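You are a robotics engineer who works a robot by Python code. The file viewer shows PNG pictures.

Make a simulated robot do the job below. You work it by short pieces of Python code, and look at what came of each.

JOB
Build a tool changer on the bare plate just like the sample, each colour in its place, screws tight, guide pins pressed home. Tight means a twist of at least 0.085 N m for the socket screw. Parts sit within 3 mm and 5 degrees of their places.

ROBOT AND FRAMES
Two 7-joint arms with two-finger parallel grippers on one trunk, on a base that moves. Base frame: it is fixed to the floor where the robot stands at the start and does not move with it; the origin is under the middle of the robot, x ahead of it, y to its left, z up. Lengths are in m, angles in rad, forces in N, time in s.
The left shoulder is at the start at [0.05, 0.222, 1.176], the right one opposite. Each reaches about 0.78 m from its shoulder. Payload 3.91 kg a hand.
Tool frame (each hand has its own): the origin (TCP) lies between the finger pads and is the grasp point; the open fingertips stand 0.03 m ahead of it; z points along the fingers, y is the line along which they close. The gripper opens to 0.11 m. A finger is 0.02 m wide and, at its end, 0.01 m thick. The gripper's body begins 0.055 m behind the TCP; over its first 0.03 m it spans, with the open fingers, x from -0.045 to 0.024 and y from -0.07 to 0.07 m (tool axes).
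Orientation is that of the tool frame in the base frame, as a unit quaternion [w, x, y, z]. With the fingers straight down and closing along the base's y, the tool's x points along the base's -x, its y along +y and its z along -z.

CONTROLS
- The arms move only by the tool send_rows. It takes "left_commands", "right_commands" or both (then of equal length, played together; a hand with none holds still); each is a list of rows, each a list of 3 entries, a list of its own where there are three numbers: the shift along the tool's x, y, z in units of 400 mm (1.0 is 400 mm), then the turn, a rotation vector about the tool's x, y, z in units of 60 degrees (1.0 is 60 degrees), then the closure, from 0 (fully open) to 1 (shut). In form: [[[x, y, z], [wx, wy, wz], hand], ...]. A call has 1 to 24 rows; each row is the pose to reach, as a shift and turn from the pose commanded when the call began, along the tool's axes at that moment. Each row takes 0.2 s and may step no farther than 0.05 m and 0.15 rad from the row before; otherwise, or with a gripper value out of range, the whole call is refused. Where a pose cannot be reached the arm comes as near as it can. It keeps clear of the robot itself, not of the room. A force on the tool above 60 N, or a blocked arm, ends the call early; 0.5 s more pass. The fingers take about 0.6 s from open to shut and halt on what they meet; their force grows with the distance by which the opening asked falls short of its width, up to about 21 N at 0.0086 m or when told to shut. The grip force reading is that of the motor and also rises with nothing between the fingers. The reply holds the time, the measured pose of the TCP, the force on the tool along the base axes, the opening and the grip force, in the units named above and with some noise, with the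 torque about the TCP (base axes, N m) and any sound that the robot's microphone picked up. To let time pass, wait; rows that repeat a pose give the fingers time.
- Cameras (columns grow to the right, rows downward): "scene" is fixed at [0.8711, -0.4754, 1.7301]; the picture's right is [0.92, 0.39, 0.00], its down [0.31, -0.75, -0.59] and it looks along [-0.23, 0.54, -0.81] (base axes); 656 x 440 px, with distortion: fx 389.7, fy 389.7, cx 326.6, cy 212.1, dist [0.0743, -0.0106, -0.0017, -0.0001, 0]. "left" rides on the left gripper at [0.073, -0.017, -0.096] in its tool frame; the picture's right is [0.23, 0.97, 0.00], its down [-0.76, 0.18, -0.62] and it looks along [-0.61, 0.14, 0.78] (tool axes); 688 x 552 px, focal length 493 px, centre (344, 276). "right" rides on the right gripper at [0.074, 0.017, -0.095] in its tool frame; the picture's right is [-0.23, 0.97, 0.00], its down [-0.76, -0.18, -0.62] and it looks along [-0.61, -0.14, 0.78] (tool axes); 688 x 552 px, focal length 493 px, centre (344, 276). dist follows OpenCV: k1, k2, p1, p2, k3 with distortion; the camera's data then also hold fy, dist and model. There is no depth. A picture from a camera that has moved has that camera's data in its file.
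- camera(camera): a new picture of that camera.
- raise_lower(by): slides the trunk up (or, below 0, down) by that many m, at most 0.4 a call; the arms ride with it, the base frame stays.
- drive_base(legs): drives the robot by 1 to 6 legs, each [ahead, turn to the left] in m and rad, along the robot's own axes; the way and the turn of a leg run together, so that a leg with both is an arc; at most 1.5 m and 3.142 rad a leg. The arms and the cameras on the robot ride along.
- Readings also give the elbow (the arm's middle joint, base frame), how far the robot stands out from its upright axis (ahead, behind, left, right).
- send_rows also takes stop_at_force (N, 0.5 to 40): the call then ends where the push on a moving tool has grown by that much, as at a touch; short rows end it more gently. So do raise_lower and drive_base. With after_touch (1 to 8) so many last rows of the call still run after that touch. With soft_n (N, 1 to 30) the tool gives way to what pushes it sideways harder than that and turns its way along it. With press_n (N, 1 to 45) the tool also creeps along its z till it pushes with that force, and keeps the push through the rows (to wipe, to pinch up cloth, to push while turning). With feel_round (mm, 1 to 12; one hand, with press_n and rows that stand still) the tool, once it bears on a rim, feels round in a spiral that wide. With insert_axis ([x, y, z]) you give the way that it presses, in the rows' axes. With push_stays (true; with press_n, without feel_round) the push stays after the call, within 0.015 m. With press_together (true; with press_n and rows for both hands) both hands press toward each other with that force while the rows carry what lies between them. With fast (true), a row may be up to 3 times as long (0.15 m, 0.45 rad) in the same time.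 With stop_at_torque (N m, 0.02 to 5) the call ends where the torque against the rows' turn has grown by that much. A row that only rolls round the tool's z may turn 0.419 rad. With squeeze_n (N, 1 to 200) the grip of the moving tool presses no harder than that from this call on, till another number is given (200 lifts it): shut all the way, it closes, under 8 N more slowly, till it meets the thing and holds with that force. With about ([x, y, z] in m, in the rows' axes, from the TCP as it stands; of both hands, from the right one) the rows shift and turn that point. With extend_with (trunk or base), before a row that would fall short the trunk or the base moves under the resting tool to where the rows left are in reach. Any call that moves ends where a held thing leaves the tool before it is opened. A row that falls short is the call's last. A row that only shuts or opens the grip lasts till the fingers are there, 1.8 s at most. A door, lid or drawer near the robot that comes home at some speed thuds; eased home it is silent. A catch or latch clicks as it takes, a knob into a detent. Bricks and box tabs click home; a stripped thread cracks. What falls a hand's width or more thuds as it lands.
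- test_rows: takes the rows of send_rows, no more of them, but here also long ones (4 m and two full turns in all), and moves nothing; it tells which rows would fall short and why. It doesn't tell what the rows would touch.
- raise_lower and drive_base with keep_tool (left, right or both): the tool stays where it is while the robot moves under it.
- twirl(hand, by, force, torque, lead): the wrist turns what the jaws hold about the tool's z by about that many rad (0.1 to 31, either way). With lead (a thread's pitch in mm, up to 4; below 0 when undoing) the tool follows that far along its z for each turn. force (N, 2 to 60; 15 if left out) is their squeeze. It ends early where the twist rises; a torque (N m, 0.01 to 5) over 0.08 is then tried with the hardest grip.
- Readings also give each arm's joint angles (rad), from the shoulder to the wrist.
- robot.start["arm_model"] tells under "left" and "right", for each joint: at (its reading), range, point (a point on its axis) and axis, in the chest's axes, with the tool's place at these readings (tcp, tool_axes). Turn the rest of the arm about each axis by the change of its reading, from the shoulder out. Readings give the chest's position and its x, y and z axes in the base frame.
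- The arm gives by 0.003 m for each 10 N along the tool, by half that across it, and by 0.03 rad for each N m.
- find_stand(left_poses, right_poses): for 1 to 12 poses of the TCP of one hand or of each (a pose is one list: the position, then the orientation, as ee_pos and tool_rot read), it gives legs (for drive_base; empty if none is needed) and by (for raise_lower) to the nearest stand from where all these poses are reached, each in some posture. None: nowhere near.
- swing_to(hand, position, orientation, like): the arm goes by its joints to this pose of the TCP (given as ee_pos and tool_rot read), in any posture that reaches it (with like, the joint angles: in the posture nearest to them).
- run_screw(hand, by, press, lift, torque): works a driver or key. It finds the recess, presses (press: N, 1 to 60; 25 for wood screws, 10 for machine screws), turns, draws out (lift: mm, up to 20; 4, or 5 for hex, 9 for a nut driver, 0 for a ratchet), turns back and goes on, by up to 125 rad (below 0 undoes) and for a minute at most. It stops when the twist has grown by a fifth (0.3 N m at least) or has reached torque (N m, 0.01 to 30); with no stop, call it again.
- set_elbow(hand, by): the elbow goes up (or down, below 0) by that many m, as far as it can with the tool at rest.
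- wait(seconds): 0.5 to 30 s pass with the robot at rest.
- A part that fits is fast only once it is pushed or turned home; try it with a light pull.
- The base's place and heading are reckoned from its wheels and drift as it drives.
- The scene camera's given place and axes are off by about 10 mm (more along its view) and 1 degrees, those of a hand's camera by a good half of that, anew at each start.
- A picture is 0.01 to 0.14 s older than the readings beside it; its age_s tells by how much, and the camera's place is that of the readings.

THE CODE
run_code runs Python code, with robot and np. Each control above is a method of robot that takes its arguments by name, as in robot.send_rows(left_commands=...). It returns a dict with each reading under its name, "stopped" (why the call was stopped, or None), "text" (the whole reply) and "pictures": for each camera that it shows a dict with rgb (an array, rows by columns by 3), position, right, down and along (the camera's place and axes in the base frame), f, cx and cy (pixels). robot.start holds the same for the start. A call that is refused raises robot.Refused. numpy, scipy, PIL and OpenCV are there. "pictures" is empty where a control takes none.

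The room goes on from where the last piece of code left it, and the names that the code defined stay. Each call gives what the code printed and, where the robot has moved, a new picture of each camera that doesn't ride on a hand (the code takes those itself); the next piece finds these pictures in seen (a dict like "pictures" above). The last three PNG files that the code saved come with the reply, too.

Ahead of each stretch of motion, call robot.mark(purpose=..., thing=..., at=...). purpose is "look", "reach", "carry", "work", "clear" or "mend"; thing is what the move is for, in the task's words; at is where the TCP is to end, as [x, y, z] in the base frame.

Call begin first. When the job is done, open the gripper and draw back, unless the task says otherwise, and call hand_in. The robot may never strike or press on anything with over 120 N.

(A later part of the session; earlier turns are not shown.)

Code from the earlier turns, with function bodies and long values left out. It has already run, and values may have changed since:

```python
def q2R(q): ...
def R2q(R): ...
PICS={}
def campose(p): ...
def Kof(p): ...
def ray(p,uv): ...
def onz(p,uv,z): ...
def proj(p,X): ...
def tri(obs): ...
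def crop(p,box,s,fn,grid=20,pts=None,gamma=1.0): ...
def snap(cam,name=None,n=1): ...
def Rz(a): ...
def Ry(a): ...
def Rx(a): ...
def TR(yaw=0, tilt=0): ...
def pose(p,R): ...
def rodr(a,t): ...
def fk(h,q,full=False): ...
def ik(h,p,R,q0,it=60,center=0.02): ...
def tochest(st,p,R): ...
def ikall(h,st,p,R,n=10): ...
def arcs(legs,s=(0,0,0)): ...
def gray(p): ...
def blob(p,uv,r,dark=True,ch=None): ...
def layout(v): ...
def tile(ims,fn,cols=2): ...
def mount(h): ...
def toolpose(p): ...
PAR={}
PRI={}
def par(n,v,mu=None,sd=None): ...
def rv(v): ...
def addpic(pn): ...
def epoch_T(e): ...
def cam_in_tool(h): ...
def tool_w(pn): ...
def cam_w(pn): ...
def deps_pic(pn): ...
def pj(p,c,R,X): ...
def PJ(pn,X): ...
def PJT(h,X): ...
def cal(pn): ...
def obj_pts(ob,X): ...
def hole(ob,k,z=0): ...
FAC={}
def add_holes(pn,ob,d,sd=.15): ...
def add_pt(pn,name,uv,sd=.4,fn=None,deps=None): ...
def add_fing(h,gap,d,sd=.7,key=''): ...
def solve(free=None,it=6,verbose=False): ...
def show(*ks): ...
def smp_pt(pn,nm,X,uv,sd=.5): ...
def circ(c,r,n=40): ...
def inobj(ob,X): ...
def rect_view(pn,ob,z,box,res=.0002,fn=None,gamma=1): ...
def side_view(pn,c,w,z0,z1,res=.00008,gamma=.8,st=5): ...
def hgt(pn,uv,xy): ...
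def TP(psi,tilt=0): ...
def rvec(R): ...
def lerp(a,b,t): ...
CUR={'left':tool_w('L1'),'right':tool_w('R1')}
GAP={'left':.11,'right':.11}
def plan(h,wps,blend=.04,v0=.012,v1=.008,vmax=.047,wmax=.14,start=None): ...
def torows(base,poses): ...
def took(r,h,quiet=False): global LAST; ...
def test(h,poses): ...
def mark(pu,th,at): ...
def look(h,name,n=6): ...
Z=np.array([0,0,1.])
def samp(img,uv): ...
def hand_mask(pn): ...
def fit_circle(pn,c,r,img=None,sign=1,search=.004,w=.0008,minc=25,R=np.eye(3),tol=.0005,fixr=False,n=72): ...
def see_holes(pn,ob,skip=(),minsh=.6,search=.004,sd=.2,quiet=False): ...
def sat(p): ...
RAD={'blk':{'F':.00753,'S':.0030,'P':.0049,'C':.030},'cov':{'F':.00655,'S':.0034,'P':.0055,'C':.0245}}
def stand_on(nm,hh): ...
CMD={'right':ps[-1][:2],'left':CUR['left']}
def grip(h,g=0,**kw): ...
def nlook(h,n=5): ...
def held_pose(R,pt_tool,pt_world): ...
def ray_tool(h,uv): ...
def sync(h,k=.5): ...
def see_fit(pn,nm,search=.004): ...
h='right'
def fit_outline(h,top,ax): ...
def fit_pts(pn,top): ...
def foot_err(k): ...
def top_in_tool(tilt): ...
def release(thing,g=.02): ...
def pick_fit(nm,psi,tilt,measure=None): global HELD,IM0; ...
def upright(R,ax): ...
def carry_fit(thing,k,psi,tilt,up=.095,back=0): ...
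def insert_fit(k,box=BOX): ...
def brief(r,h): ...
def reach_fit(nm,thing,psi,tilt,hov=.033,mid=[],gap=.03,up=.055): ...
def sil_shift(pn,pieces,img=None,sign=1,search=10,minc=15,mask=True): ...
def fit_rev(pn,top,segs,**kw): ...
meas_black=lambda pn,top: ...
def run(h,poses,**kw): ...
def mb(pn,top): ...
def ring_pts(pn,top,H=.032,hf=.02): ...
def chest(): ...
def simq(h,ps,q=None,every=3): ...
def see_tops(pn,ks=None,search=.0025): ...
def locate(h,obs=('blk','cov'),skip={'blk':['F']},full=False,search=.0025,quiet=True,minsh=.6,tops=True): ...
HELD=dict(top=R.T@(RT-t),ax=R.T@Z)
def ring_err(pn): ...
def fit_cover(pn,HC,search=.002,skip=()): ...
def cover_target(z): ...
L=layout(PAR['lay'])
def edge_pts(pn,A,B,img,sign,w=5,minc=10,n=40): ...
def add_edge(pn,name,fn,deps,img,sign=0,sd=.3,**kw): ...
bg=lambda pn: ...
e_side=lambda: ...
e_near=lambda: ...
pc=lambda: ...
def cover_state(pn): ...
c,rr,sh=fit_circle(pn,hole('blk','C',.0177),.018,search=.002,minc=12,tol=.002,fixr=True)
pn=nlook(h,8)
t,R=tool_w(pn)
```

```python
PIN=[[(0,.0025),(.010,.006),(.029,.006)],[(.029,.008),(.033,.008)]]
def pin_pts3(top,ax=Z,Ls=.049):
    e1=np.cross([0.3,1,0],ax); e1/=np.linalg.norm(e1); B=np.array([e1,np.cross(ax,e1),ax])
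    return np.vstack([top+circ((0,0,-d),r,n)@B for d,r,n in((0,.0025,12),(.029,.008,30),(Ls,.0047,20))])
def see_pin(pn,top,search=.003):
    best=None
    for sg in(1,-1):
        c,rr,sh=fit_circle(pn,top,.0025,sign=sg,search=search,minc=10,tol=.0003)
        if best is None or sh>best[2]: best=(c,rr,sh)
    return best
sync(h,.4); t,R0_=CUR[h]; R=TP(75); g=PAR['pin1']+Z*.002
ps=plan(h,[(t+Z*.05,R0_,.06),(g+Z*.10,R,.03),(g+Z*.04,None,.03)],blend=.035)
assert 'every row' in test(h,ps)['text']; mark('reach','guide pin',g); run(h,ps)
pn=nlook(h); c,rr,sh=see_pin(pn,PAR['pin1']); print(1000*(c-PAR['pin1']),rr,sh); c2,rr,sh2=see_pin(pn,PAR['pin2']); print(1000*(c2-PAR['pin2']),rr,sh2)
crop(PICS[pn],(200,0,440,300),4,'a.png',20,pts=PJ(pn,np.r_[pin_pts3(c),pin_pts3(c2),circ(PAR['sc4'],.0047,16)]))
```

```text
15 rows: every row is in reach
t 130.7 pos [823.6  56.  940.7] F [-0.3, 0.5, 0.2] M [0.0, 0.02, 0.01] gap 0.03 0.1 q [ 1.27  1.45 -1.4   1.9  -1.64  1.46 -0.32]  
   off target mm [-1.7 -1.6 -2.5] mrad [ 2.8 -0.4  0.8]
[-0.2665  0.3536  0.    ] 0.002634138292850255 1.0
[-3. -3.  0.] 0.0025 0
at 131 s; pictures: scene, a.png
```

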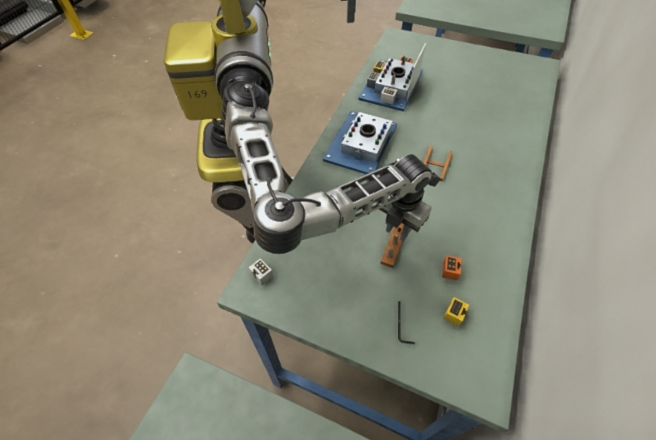

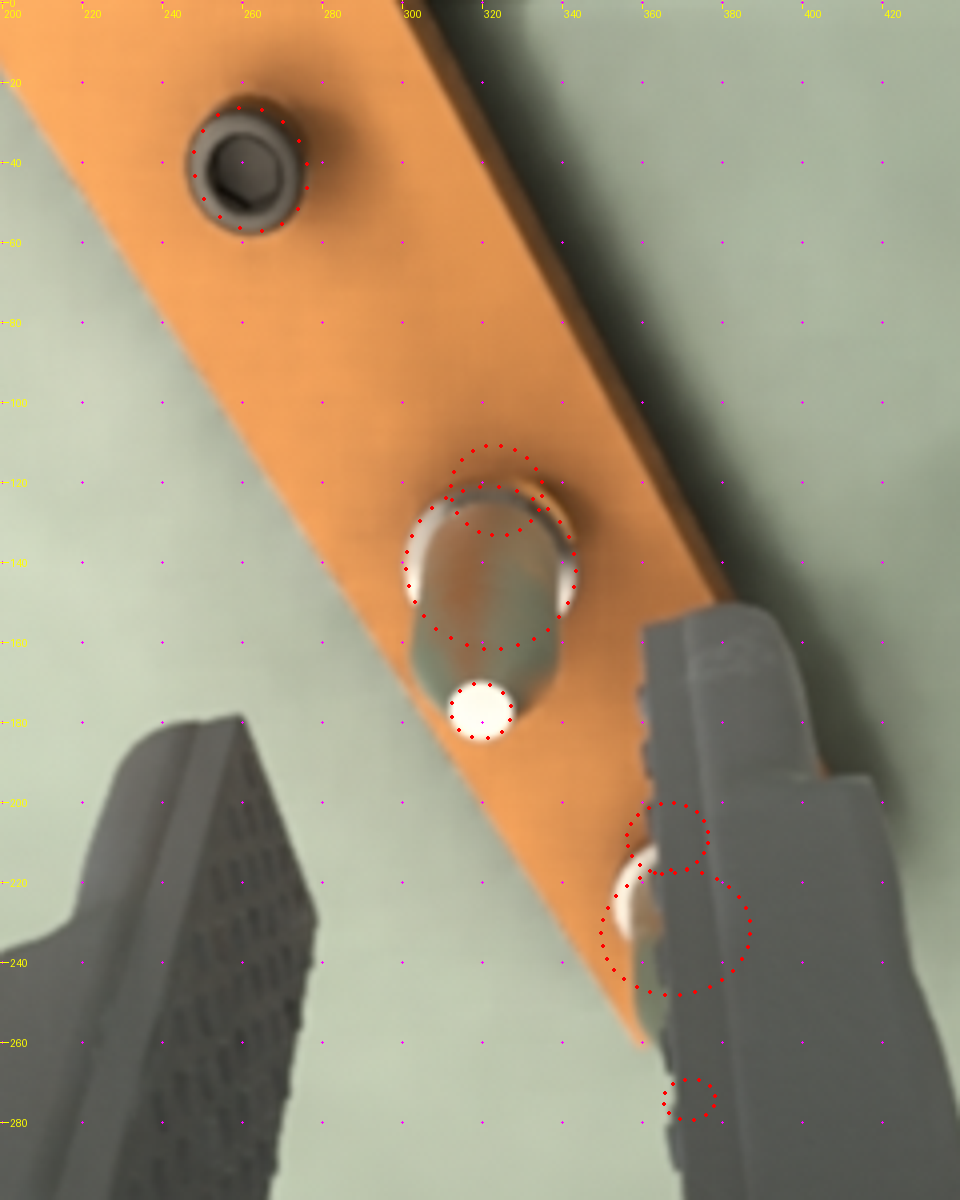

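```python
add_pt(pn,'pin1',PJ(pn,c)[0],.2); add_pt(pn,'sc4',(260.3,42.5),.4); solve(['pin1','sc4','n_'+pn]); show('pin1','sc4')
def loc(**kw): return locate(h,obs=('cov2',),skip={'cov2':['F','C']+DONE},**kw)
DONE=[]; LP=.049
def pin_err(k):
    t,R=CUR[h]; e=t+R@(HELD['top']-LP*HELD['ax'])-hole('blk',k,.006); print('tip-hole',(1000*e).round(2),'lean',(1000*(R@HELD['ax'])[:2]).round(1),'top over cover',round(1000*((t+R@HELD['top'])[2]-PAR['cov2'][2]),2)); return e
def pin_img(pn,k=None):
    pts=PJT(h,pin_pts3(HELD['top'],HELD['ax'],LP))
    return crop(PICS[pn],(275,115,365,265),6,None,10,gamma=.7,pts=pts)
def fetch_pin(nm,k,psi=75):
    global HELD
    sync(h,.5); R=TP(psi); g=PAR[nm]+Z*.0035
    run(h,plan(h,[(g+Z*.022,R,.026),(g,None,.022)],blend=.006))
    pn=nlook(h); c,rr,sh=see_pin(pn,PAR[nm]); print(1000*(c-PAR[nm]),rr,sh); assert sh>.6
    add_pt(pn,nm,PJ(pn,c)[0],.2); solve([nm,'n_'+pn]); t,R=tool_w(pn); x=R.T@(PAR[nm]-t); print('in tool',1000*x); assert np.abs(x[:2]).max()<.002 and x[2]>.0012
    HELD=dict(top=x*[1,0,1],ax=(R.T@Z)*[1,0,1]); a=pin_img(pn); CUR[h]=(t,R)
    if abs(x[1])>.0005: run(h,[(t+R[:,1]*x[1],R,.02),(t+R[:,1]*x[1],R,0)])
    else: grip(h)
    CUR[h]=CMD[h]; t,R1=CUR[h]
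    R=upright(TP(90),HELD['ax']); tgt=held_pose(R,HELD['top'],hole('blk',k,.006+LP+.012))
    ps=plan(h,[(t+Z*.105,None),(tgt+Z*.04,R),(tgt,R)],blend=[.045,.025],v0=.004,vmax=.04)
    assert 'every row' in test(h,ps)['text']; mark('carry','guide pin',tgt-Z*.02); run(h,ps)
    pn=loc(full=True); pin_err(k); tile([a,pin_img(pn)],'a.png'); return pn
pn=fetch_pin('pin1','P+'); crop(PICS[pn],(0,0,688,400),1.5,'b.png',0)
```

```text
pin1 [824.99  57.77 900.87] +- [0.37 0.18 0.37]
sc4 [824.46  98.05 873.83] +- [0.33 0.32 0.2 ]
t 132.0 pos [822.9  57.6 903.2] F [-0.7, 0.6, 0.6] M [0.01, -0.04, 0.02] gap 0.0218 0.0 q [ 1.2   1.43 -1.44  1.87 -1.69  1.36 -0.32]  
   off target mm [-2.1 -0.2 -1.2] mrad [ 2.8 -0.4 -3.6]
[0.4139 0.598  0.    ] 0.0025679604140354897 0.9861111111111112
in tool [0.5115 1.0242 2.7555]
t 132.7 pos [825.3  57.6 903.1] F [-0.6, 0.0, -0.7] M [-0.02, 0.01, -0.03] gap 0.0119 21.1 q [ 1.2   1.43 -1.44  1.87 -1.69  1.36 -0.32]  
   off target mm [ 0.4  0.3 -0.5] mrad [ 0.6  0.4 -1.4]
19 rows: every row is in reach
t 136.9 pos [632.4 438.3 964.9] F [0.5, 1.2, -0.4] M [0.0, 0.03, 0.01] gap 0.0119 21.2 q [ 1.45  0.22 -1.5   1.66 -1.68  1.62  0.4 ]  
   off target mm [-0.2  0.9 -0.1] mrad [ 1.9  7.1 -2.8]
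R70 2 holes 2 tops rms [0.3, 0.5, 0.2] n [ 0.26 -0.1  -0.07  0.09 -0.03 -0.08] | true-cmd [0.27 1.43 0.01] [ 1.   5.6 -1.6]
tip-hole [-0.    1.49 12.01] lean [ 5.6 -1. ] top over cover 60.96
at 137 s; pictures: scene, a.png, b.png
```

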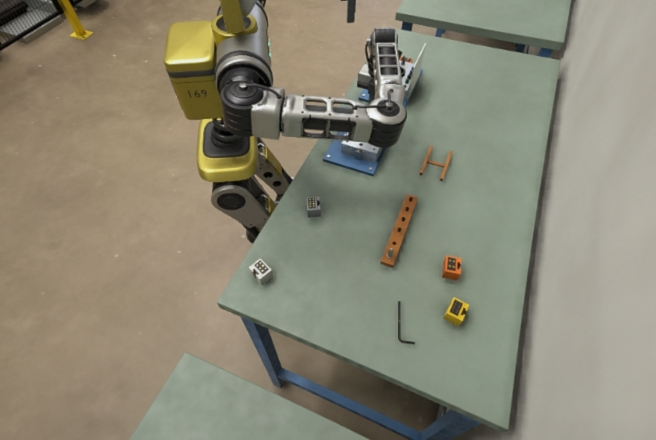

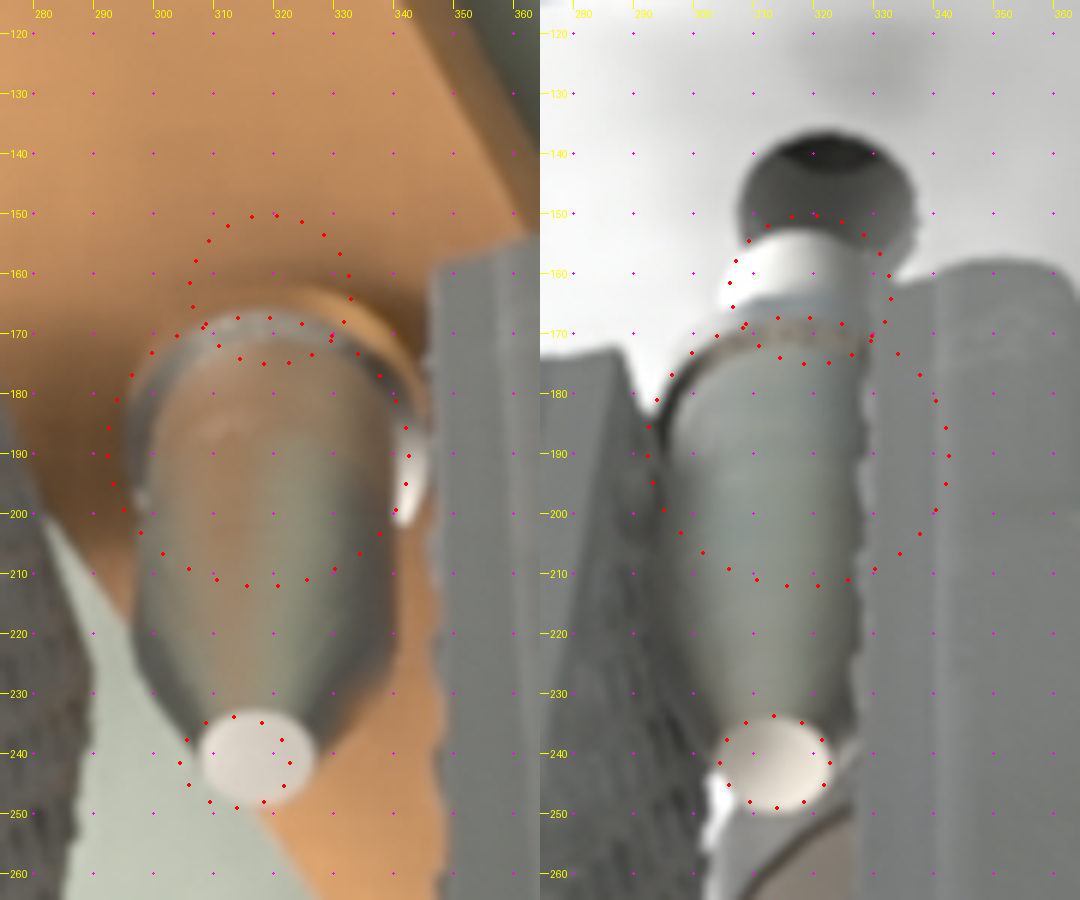

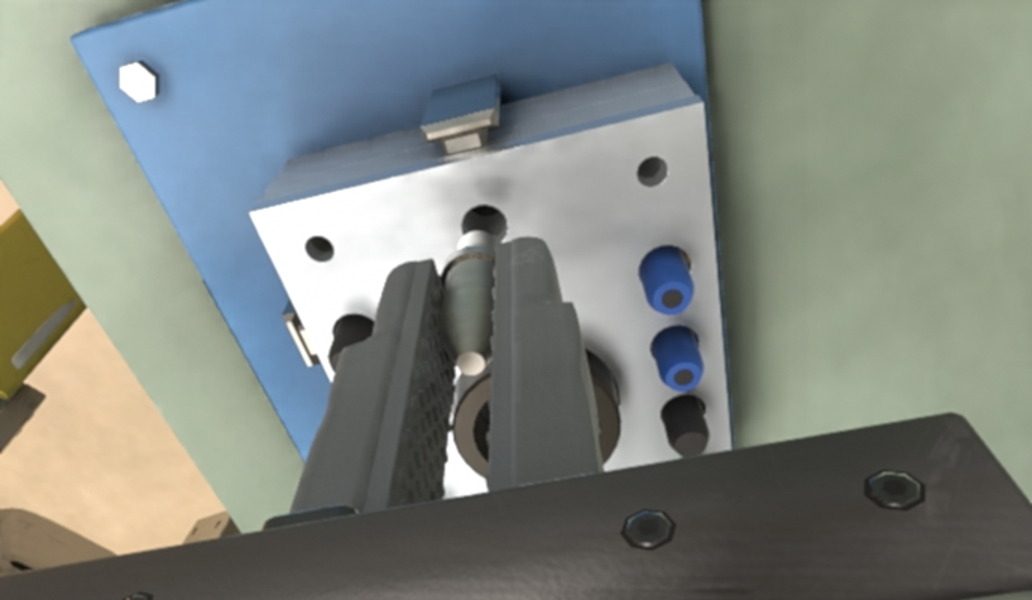

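```python
LP=.0475; HELD['top'][1]=-.0001
def feed_pin(k,off):
    R=upright(CUR[h][1],HELD['ax']); sync(h,.7)
    run(h,plan(h,[(held_pose(R,HELD['top'],hole('blk',k,.006+LP+.0025))+off,R)],v0=.008,v1=.004))
    pn=loc(); e=pin_err(k); t,R=CUR[h]; a=pin_img(pn)
    c=t-e+off; run(h,[(c+Z*z,R,0) for z in(.0015,-.002,-.005,-.008,-.012)],stop_at_force=7)
    pn=loc(); e=pin_err(k); tile([a,pin_img(pn)],'a.png'); return e
e=feed_pin('P+',np.array([.0002,.0002,0]))
```

```text
t 137.7 pos [632.6 437.2 955.4] F [-0.6, 0.3, 0.1] M [0.02, 0.0, 0.05] gap 0.0119 21.2 q [ 1.44  0.22 -1.52  1.67 -1.7   1.6   0.41]  
   off target mm [-0.2 -0.4  1.4] mrad [ 6.1 -2.8 -1.2]
R71 2 holes 2 tops rms [0.4, 1.0, 0.2] n [ 0.24  0.53 -0.51  0.43  0.43  0.66] | true-cmd [0.4  0.24 1.22] [ 4.2 -2.3  0.2]
tip-hole [0.72 0.65 3.72] lean [-2.3 -4.2] top over cover 51.16
t 139.5 pos [633.1 436.8 942.2] F [0.4, 1.5, -1.1] M [0.03, -0.01, 0.03] gap 0.0119 21.4 q [ 1.42  0.22 -1.53  1.67 -1.73  1.58  0.41] stopped in row 5 (right hand): the force on the tool changed by as much as was asked; the commanded pose now l 
   off target mm [ 0.4 -0.5  2.7] mrad [ 1.9 -0.5 -1.5]
R72 2 holes 2 tops rms [0.4, 0.6, 0.1] n [-0.13 -1.16  0.22 -0.13  0.37  0.54] | true-cmd [ 0.26 -0.07 -0.4 ] [ 5.2 -2.5 -0.3]
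tip-hole [ 0.03 -0.13 -9.66] lean [-2.5 -5.2] top over cover 37.78
at 140 s; pictures: scene, a.png
```

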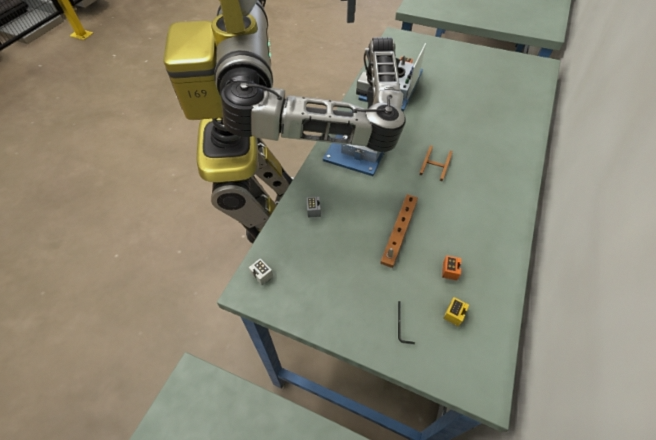

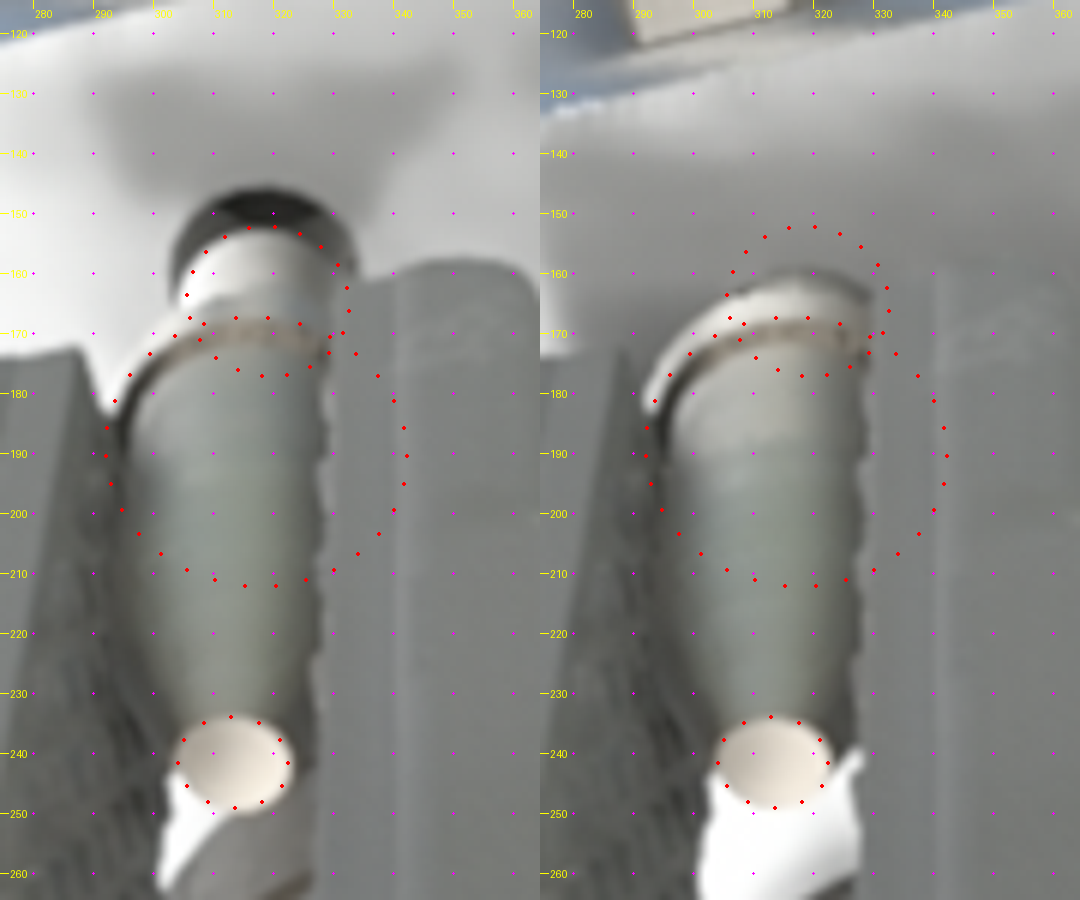

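```python
t,R=CUR[h]; mark('work','guide pin',t-Z*.006)
r=run(h,[(t,R,0)]*8,press_n=30)
pn=loc(); e=pin_err('P+'); pin_img(pn).save('a.png')
```

```text
t 141.3 pos [632.1 435.5 935.1] F [0.0, -4.5, 31.1] M [-0.09, 0.04, 0.0] gap 0.0119 20.8 q [ 1.4   0.22 -1.54  1.66 -1.74  1.57  0.4 ]  ['right_mean force: [0.02, -2.69, 20.45]', 'heard: snap']
   off target mm [-0.5 -1.5 -6.7] mrad [ 3.8 -0.4  1.9]
R73 2 holes 1 tops rms [0.2, 0.3] n [ 0.32  1.4  -0.43  0.27  0.12  0.29] | true-cmd [ 0.41  1.8  -0.48] [ 0.5  0.1 -0.1]
tip-hole [ -0.01   0.42 -16.84] lean [-2.7 -9.5] top over cover 30.6
at 141 s; pictures: scene, a.png
```

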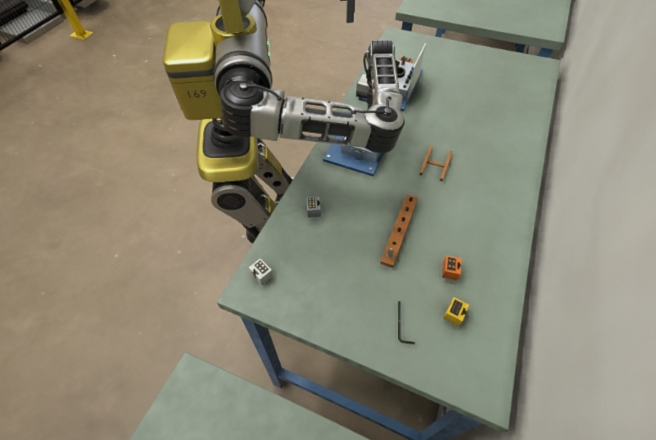

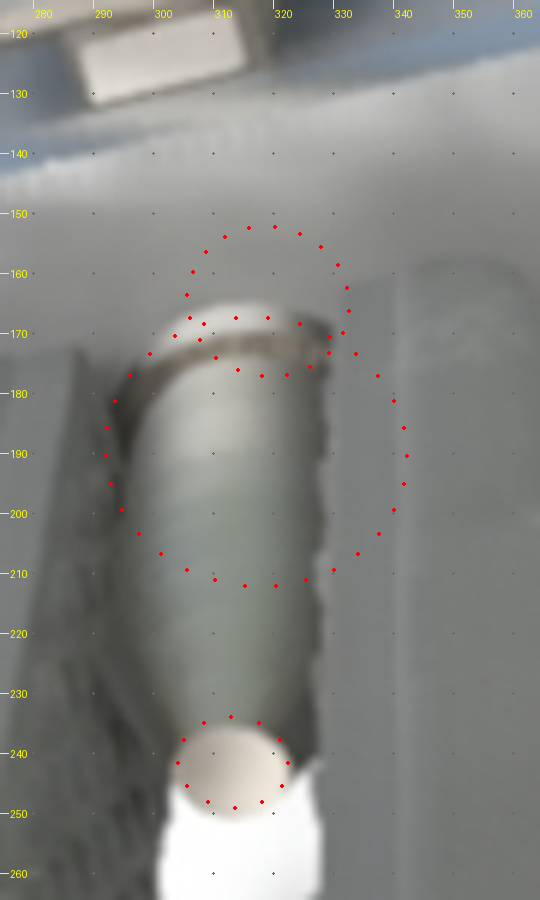

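```python
t,R=CUR[h]
r=run(h,[(t+Z*.0015,R,0),(t+Z*.003,R,0)])
pn=loc(); e=pin_err('P+')
```

```text
t 141.9 pos [632.1 435.6 935.1] F [0.5, -5.9, 23.2] M [-0.04, 0.04, -0.01] gap 0.0119 20.9 q [ 1.4   0.22 -1.54  1.66 -1.74  1.57  0.4 ]  
   off target mm [-0.4 -1.7 -2.5] mrad [-3.3 -0.1  0.1]
R74 2 holes 1 tops rms [0.2, 0.3] n [ 0.28  1.37 -0.48  0.26  0.13  0.32] | true-cmd [ 0.41  1.88 -3.52] [-1.9  0.2 -0.1]
tip-hole [ -0.     0.39 -16.88] lean [-2.7 -7.1] top over cover 30.56
at 142 s; pictures: scene
```

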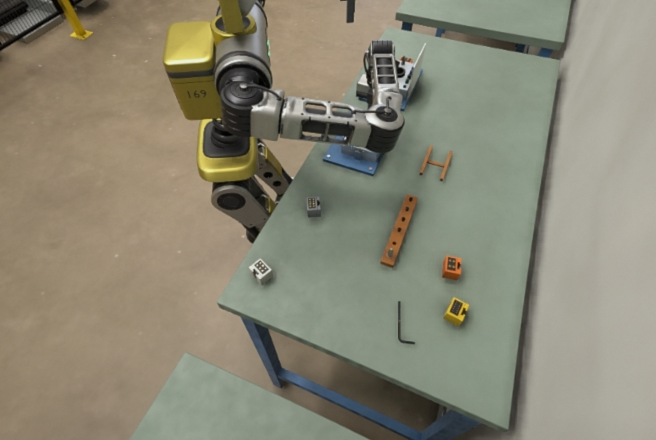

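```python
t,R=CUR[h]
r=run(h,[(t+[0,-.0004,.005],R,0),(t+[0,-.0006,.009],R,0),(t+[0,-.0006,.011],R,0)])
pn=loc(); e=pin_err('P+')
```

```text
t 142.7 pos [632.2 435.7 935.1] F [1.4, 1.0, 1.2] M [0.1, -0.02, 0.01] gap 0.0119 21.8 q [ 1.4   0.22 -1.54  1.66 -1.74  1.57  0.4 ]  
   off target mm [ -0.3  -1.1 -10.5] mrad [-2.4  1.3 -1.3]
R75 2 holes 1 tops rms [0.2, 0.2] n [ 0.04  1.1  -0.22  0.22  0.21  0.33] | true-cmd [ 0.36  1.8  -0.48] [-0.6  0.1  0.6]
tip-hole [ -0.02   0.35 -16.84] lean [-1.3 -4.1] top over cover 30.6
at 143 s; pictures: scene
```

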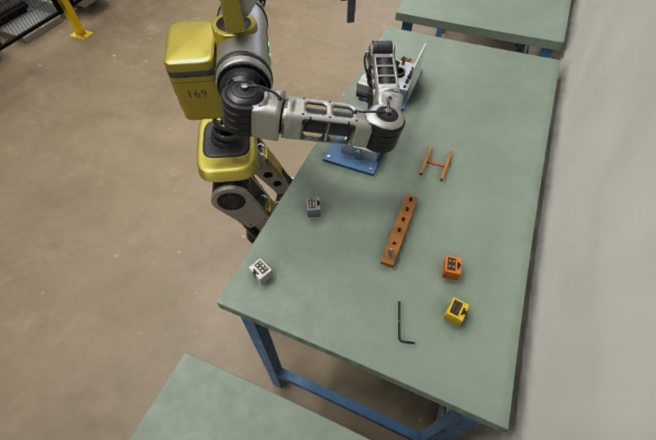

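```python
t,R=CUR[h]; CMD[h]=(t-Z*.0005,R)
r=run(h,[(t+Z*.003,R,0)])
pn=loc(); e=pin_err('P+'); assert e[2]<-.0163 and r[h+'_ft_force'][2]<-2
DONE.append('P+')
CUR[h]=CMD[h]; mark('clear','guide pin',t+Z*.05); grip(h,.024); CUR[h]=CMD[h]
def reach_pin(nm):
    t,R0_=CUR[h]; R=TP(75); g=PAR[nm]+Z*.002
    ps=plan(h,[(t+Z*.07,R0_,.026),(g+Z*.10,R,.03),(g+Z*.042,None,.03)],blend=.03)
    assert 'every row' in test(h,ps)['text']; mark('reach','guide pin',g); run(h,ps)
    pn=nlook(h); c,rr,sh=see_pin(pn,PAR[nm]); print(1000*(c-PAR[nm]),rr,sh); assert sh>.6; add_pt(pn,nm,PJ(pn,c)[0],.2); solve([nm,'n_'+pn]); CUR[h]=tool_w(pn); return pn
pn=loc(); a=crop(PICS[pn],(255,115,385,265),6,'b.png',10,gamma=.7)
c,rr,sh=see_pin(pn,hole('blk','P+',.038)); print('pin top',1000*inobj('blk',c),sh)
pn=reach_pin('pin2'); LP=.0475
pn=fetch_pin('pin2','P-')
```

```text
t 143.1 pos [632.2 435.8 935.2] F [1.7, 1.6, -4.3] M [0.12, -0.1, 0.03] gap 0.0119 21.1 q [ 1.4   0.22 -1.54  1.66 -1.74  1.57  0.4 ]  
   off target mm [-0.4 -1.7 -2.4] mrad [-0.8  1.3 -0.6]
R76 2 holes 1 tops rms [0.1, 0.2] n [ 0.25  0.28 -0.3   0.04 -0.04  0.05] | true-cmd [ 0.02  0.05 -2.45] [-1.8  0.8 -1. ]
tip-hole [ -0.04   0.31 -16.8 ] lean [-0.5 -2.3] top over cover 30.65
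t 144.1 pos [632.1 435.7 935.4] F [-0.2, -0.3, 0.5] M [-0.02, -0.05, 0.02] gap 0.0239 0.0 q [ 1.4   0.22 -1.54  1.66 -1.74  1.57  0.4 ]  ['right_mean force: [0.42, -0.29, 0.15]']
   off target mm [-0.5 -1.8 -1.7] mrad [-0.8  1.3 -0.6]
R77 2 holes 1 tops rms [0.1, 0.2] n [ 0.17  0.36 -0.2   0.07  0.04  0.15] | true-cmd [-0.14  0.04 -2.16] [-1.6  0.8 -0.8]
pin top [-0.0638 58.3907 38.    ] 0.5555555555555556
16 rows: every row is in reach
t 147.7 pos [824.3  14.4 948.3] F [-0.7, -0.5, 0.0] M [-0.01, -0.02, -0.01] gap 0.03 0.0 q [ 1.26  1.57 -1.38  1.89 -1.61  1.46 -0.44]  
   off target mm [-0.9 -1.6  3.9] mrad [-6.  -2.1  0.8]
[0.028  0.5319 0.    ] 0.0025284042657413774 1.0
t 148.9 pos [824.4  15.2 905.5] F [0.3, -0.3, 0.7] M [-0.03, 0.01, -0.03] gap 0.0227 0.2 q [ 1.18  1.53 -1.44  1.86 -1.66  1.33 -0.43]  
   off target mm [-0.5 -0.9  1.8] mrad [-6.  -2.1 -2. ]
[-0.1774  0.1304  0.    ] 0.002557584142631623 0.9583333333333334
in tool [0.0564 0.122  4.484 ]
t 149.4 pos [824.4  15.1 905.4] F [1.0, -0.4, 0.2] M [0.01, -0.01, 0.01] gap 0.0118 21.4 q [ 1.18  1.53 -1.44  1.86 -1.66  1.33 -0.43]  ['right_mean force: [0.13, 0.05, -0.13]']
   off target mm [-0.4 -1.   0.7] mrad [-2.2 -0.3 -1.6]
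18 rows: every row is in reach
t 153.5 pos [635.6 321.3 965.1] F [-0.4, 0.1, -0.6] M [-0.02, 0.0, -0.02] gap 0.0118 20.8 q [ 1.43  0.59 -1.48  2.11 -1.67  1.64  0.48]  
   off target mm [ 2.3 -0.5 -0.1] mrad [-1.1 -1.4 -2.8]
R80 3 holes 3 tops rms [0.5, 0.0, 0.4, 1.4] n [-0.77 -0.01 -0.07  0.57 -0.05 -0.29] | true-cmd [ 1.37 -0.2   0.05] [-1.4 -0.7 -3. ]
tip-hole [ 1.37 -0.23 11.88] lean [-0.7  1.4] top over cover 59.23
at 153 s; pictures: scene, b.png, a.png
```

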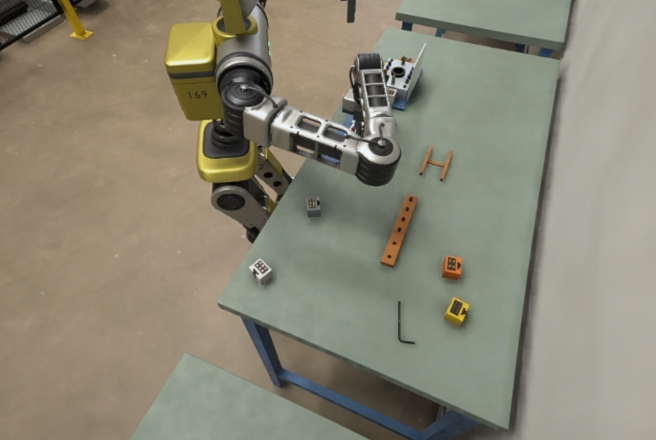

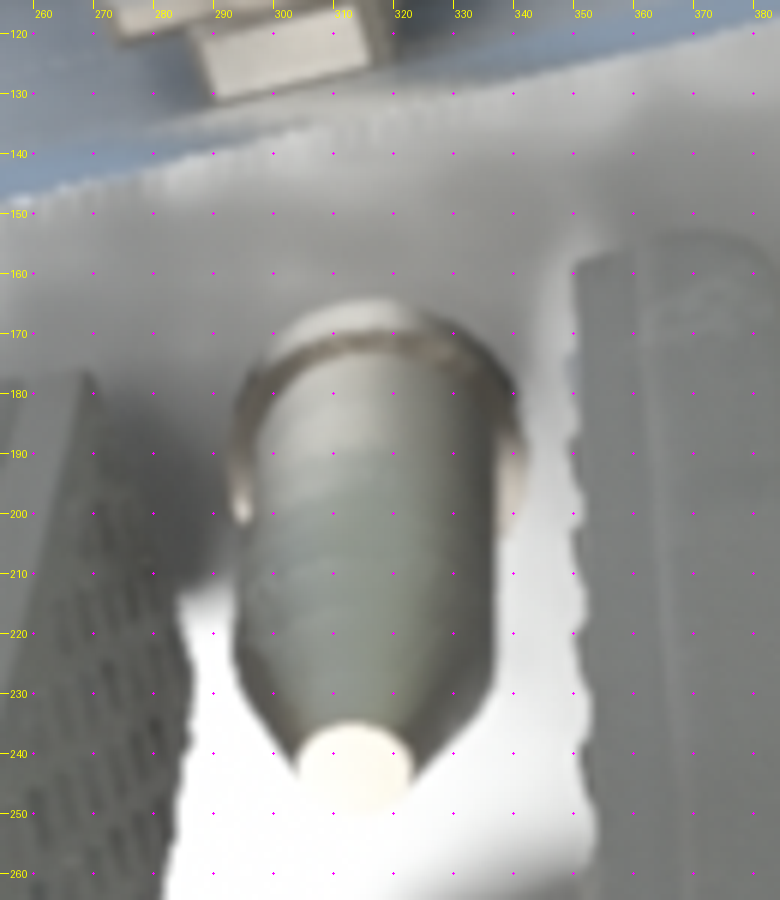

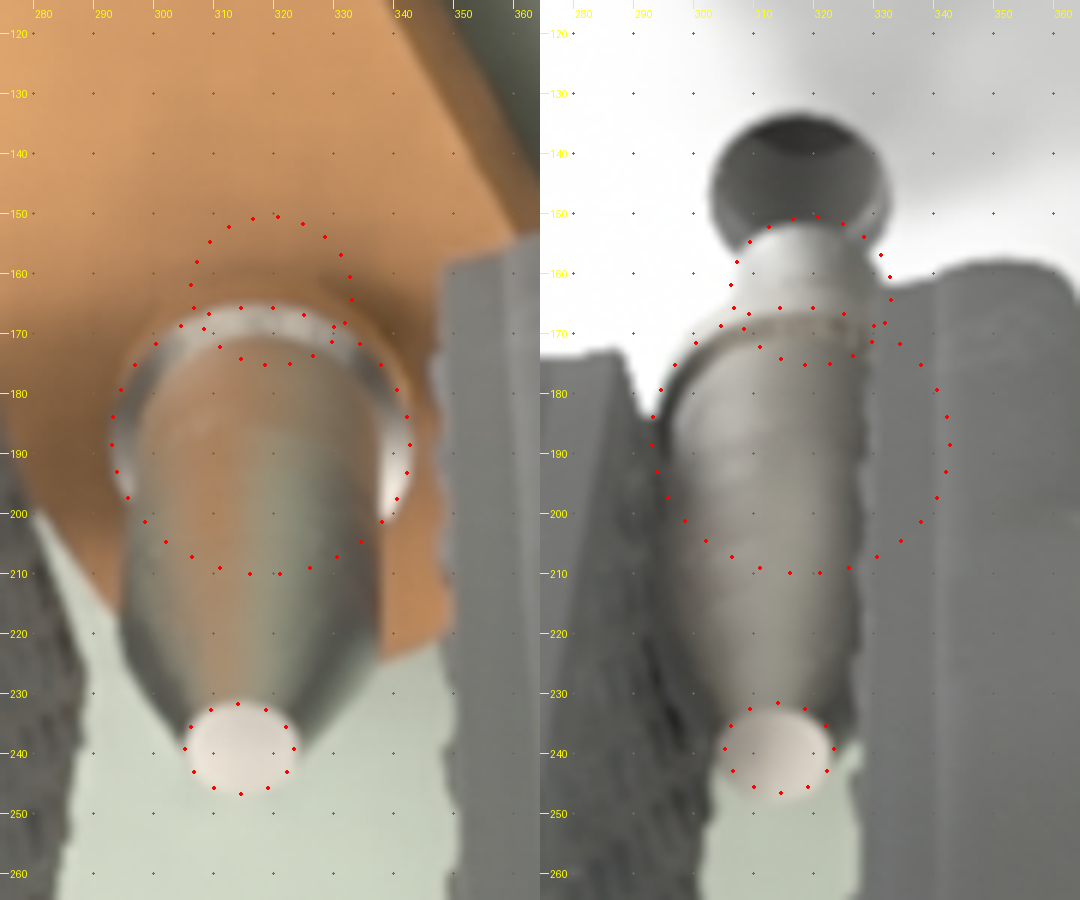

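```python
HELD['top']+=[-.0003,-.0001,0]
e=feed_pin('P-',np.array([.0002,.0002,0])); assert e[2]<-.0085
t,R=CUR[h]; mark('work','guide pin',t-Z*.006)
r=run(h,[(t,R,0)]*8,press_n=30)
pn=loc(); e=pin_err('P-'); t,R=CUR[h]; F=r[h+'_ft_force']
up=F[2]/2140+.003
r=run(h,[(t+[0,-.0003,up*.4],R,0),(t+[0,-.0005,up*.8],R,0),(t+[0,-.0005,up],R,0)])
pn=loc(); e=pin_err('P-'); pin_img(pn).save('b.png')
```

```text
t 154.2 pos [632.  321.7 956.3] F [0.4, -0.1, 0.0] M [-0.01, 0.05, -0.02] gap 0.0118 21.3 q [ 1.41  0.58 -1.5   2.11 -1.69  1.63  0.48]  
   off target mm [-1.7 -0.6  0.4] mrad [-1.1 -1.4  0.2]
R81 2 holes 3 tops rms [0.7, 0.0, 0.4, 1.0] n [ 0.39 -0.02  0.51  0.36 -0.2   0.03] | true-cmd [-0.66 -0.32  0.98] [-1.6 -2.   1. ]
tip-hole [-0.35 -0.2   3.48] lean [-2.   1.6] top over cover 50.83
t 155.6 pos [633.7 321.4 945. ] F [-2.7, -1.5, 6.0] M [-0.1, 0.11, 0.02] gap 0.0118 20.5 q [ 1.39  0.58 -1.52  2.09 -1.72  1.61  0.48]  
   off target mm [ 0.1 -0.9  3.6] mrad [-2.4  3.4  0.6]
R82 2 holes 3 tops rms [0.6, 0.3, 0.4, 1.1] n [-0.15  0.27 -0.03  0.49 -0.22 -0.28] | true-cmd [-0.59 -0.13  3.26] [-3.6  0.9  1.5]
tip-hole [ 0.08  0.31 -9.72] lean [0.9 3.6] top over cover 37.63
t 157.4 pos [632.9 322.4 935.9] F [-1.4, -4.1, 28.2] M [-0.06, 0.1, -0.01] gap 0.0118 21.0 q [ 1.37  0.58 -1.53  2.09 -1.75  1.59  0.47]  ['right_mean force: [-1.21, -2.74, 21.46]', 'heard: snap']
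   off target mm [-0.7 -0.2 -7.8] mrad [ 8.2 -5.1  1.5]
R83 2 holes 3 tops rms [0.6, 0.2, 0.5, 1.4] n [ 0.13  0.09  0.43  0.55 -0.64 -0.96] | true-cmd [ 0.42  0.39 -0.92] [ 0.  -0.4 -1.1]
tip-hole [  0.1    0.96 -18.39] lean [-4.7 -4.6] top over cover 28.96
t 158.3 pos [633.1 322.3 936.2] F [-0.7, 1.8, -11.4] M [0.16, 0.08, 0.01] gap 0.0118 20.6 q [ 1.37  0.58 -1.53  2.1  -1.74  1.6   0.48]  
   off target mm [ -0.2   0.  -15. ] mrad [-4.2  4.7 -1.7]
R84 2 holes 3 tops rms [0.5, 0.4, 0.2, 0.9] n [ 0.92 -0.78 -0.39  0.05 -0.49  0.02] | true-cmd [ 0.43  0.49 -1.03] [-0.5  1.1  0.6]
tip-hole [  0.01   0.71 -18.2 ] lean [1.1 0.1] top over cover 29.15
at 158 s; pictures: scene, a.png, b.png
```

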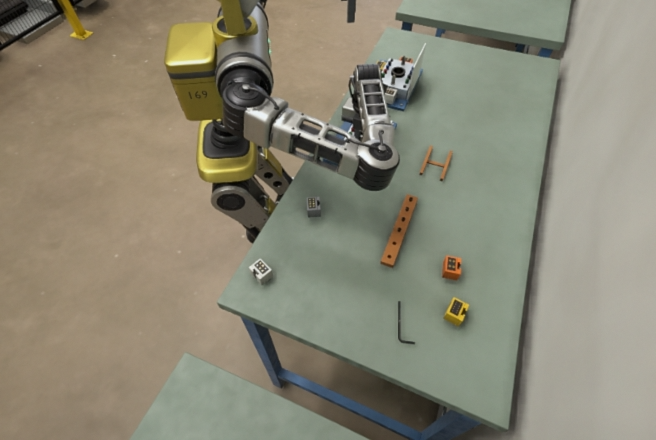

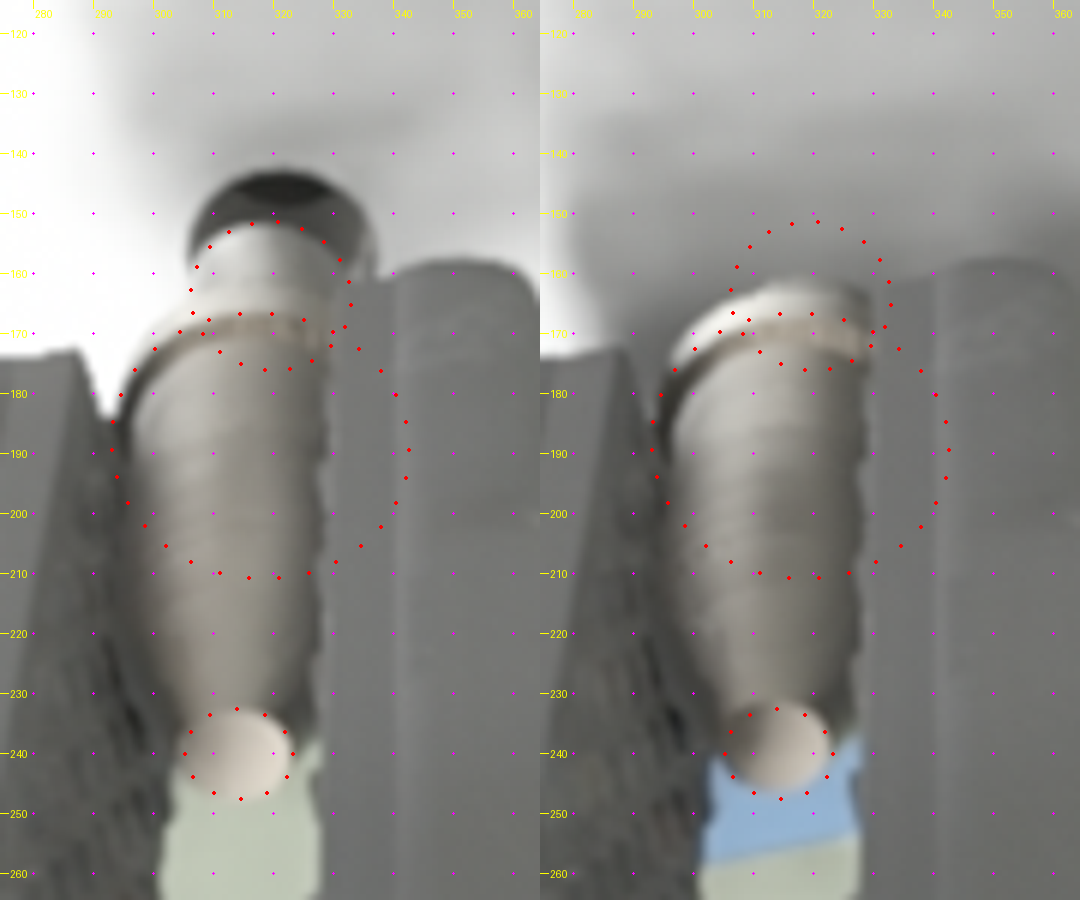

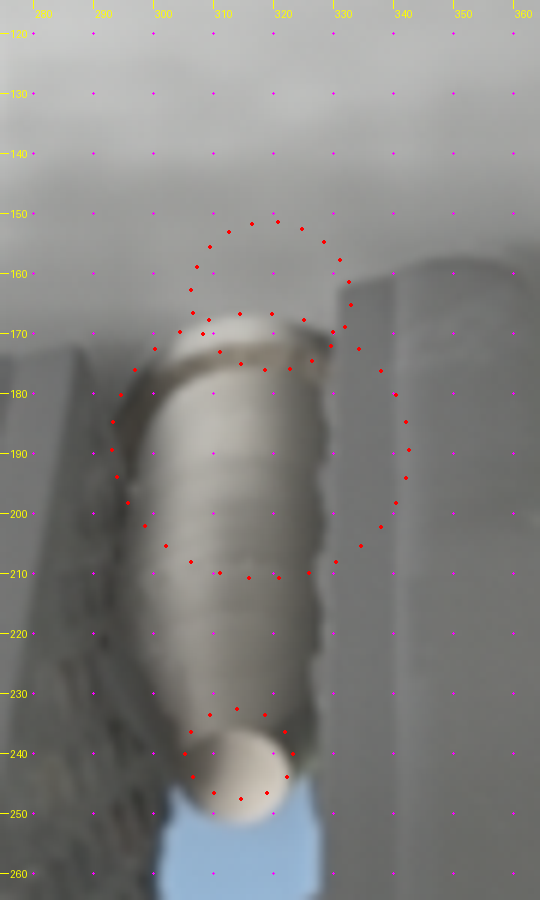

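```python
DONE.append('P-')
t,R=CUR[h]; CMD[h]=(t+Z*.0045,R); mark('clear','guide pin',t+Z*.05)
run(h,[(t-Z*.003,R,.024)]); CUR[h]=CMD[h]
pn=loc(); print([ (1000*inobj('blk',c),sh) for c,rr,sh in [see_pin(pn,hole('blk','P-',.038))]])
for k in('P-','P+'): par('o'+k,[0,0,.038],sd=[.0002,.0002,.001])
SCR=[[(0,.0047),(.006,.0048)]]
def scr_pts3(top,ax=Z,Ls=.022):
    e1=np.cross([0.3,1,0],ax); e1/=np.linalg.norm(e1); B=np.array([e1,np.cross(ax,e1),ax])
    return np.vstack([top+circ((0,0,-d),r,n)@B for d,r,n in((0,.0048,24),(.006,.0048,12),(Ls,.003,16))])
def see_scr(pn,top,search=10):
    return fit_rev(pn,top,SCR,img=PICS[pn]['rgbf'][...,0],search=search,minc=15)
def reach_scr(nm,psi,up=.07):
    t,R0_=CUR[h]; R=TP(psi); g=PAR[nm]+Z*.025
    ps=plan(h,[(t+Z*up,R0_,GAP[h]),(g+Z*.10,R,.026),(g+Z*.022,None,.026)],blend=.03)
    assert 'every row' in test(h,ps)['text']; mark('reach','socket screw',g); run(h,ps)
    pn=nlook(h); c,e,sh=see_scr(pn,PAR[nm]); print(1000*(c-PAR[nm]),e,sh); return pn,c,sh
sync(h,.7)
pn,c,sh=reach_scr('sc1',160)
crop(PICS[pn],(180,90,460,270),5,'a.png',20,gamma=.7,pts=PJ(pn,np.r_[scr_pts3(c,Ls=.01),scr_pts3(PAR['sc2'],Ls=.01)]))
```

```text
t 159.0 pos [633.6 321.1 937.3] F [0.1, -0.2, 0.0] M [0.01, 0.0, 0.0] gap 0.0238 0.0 q [ 1.37  0.58 -1.52  2.1  -1.74  1.6   0.47]  
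   off target mm [ 0.1 -1.7  5.1] mrad [ 1.9 -2.5 -0.6]
R85 1 holes 3 tops rms [0.9, 0.2, 0.4, 0.7] n [ 0.33  0.43  0.11  0.55 -0.03  0.56] | true-cmd [ 0.11 -0.35  0.01] [ 1.  -0.7  0. ]
[(array([  0.017 , -57.1743,  38.    ]), np.float64(0.9722222222222222))]
15 rows: every row is in reach
t 162.4 pos [824.5 205.6 918.7] F [0.6, -0.1, 1.1] M [0.01, -0.02, 0.02] gap 0.027 0.1 q [ 1.31  1.   -1.45  1.75 -1.73  1.5  -1.51]  
   off target mm [ 0.3 -0.7 -2.3] mrad [-4.6 -3.2  3.3]
[ 0.1626 -1.2345  0.    ] 0.12778032819851173 0.898989898989899
at 162 s; pictures: scene, a.png
```

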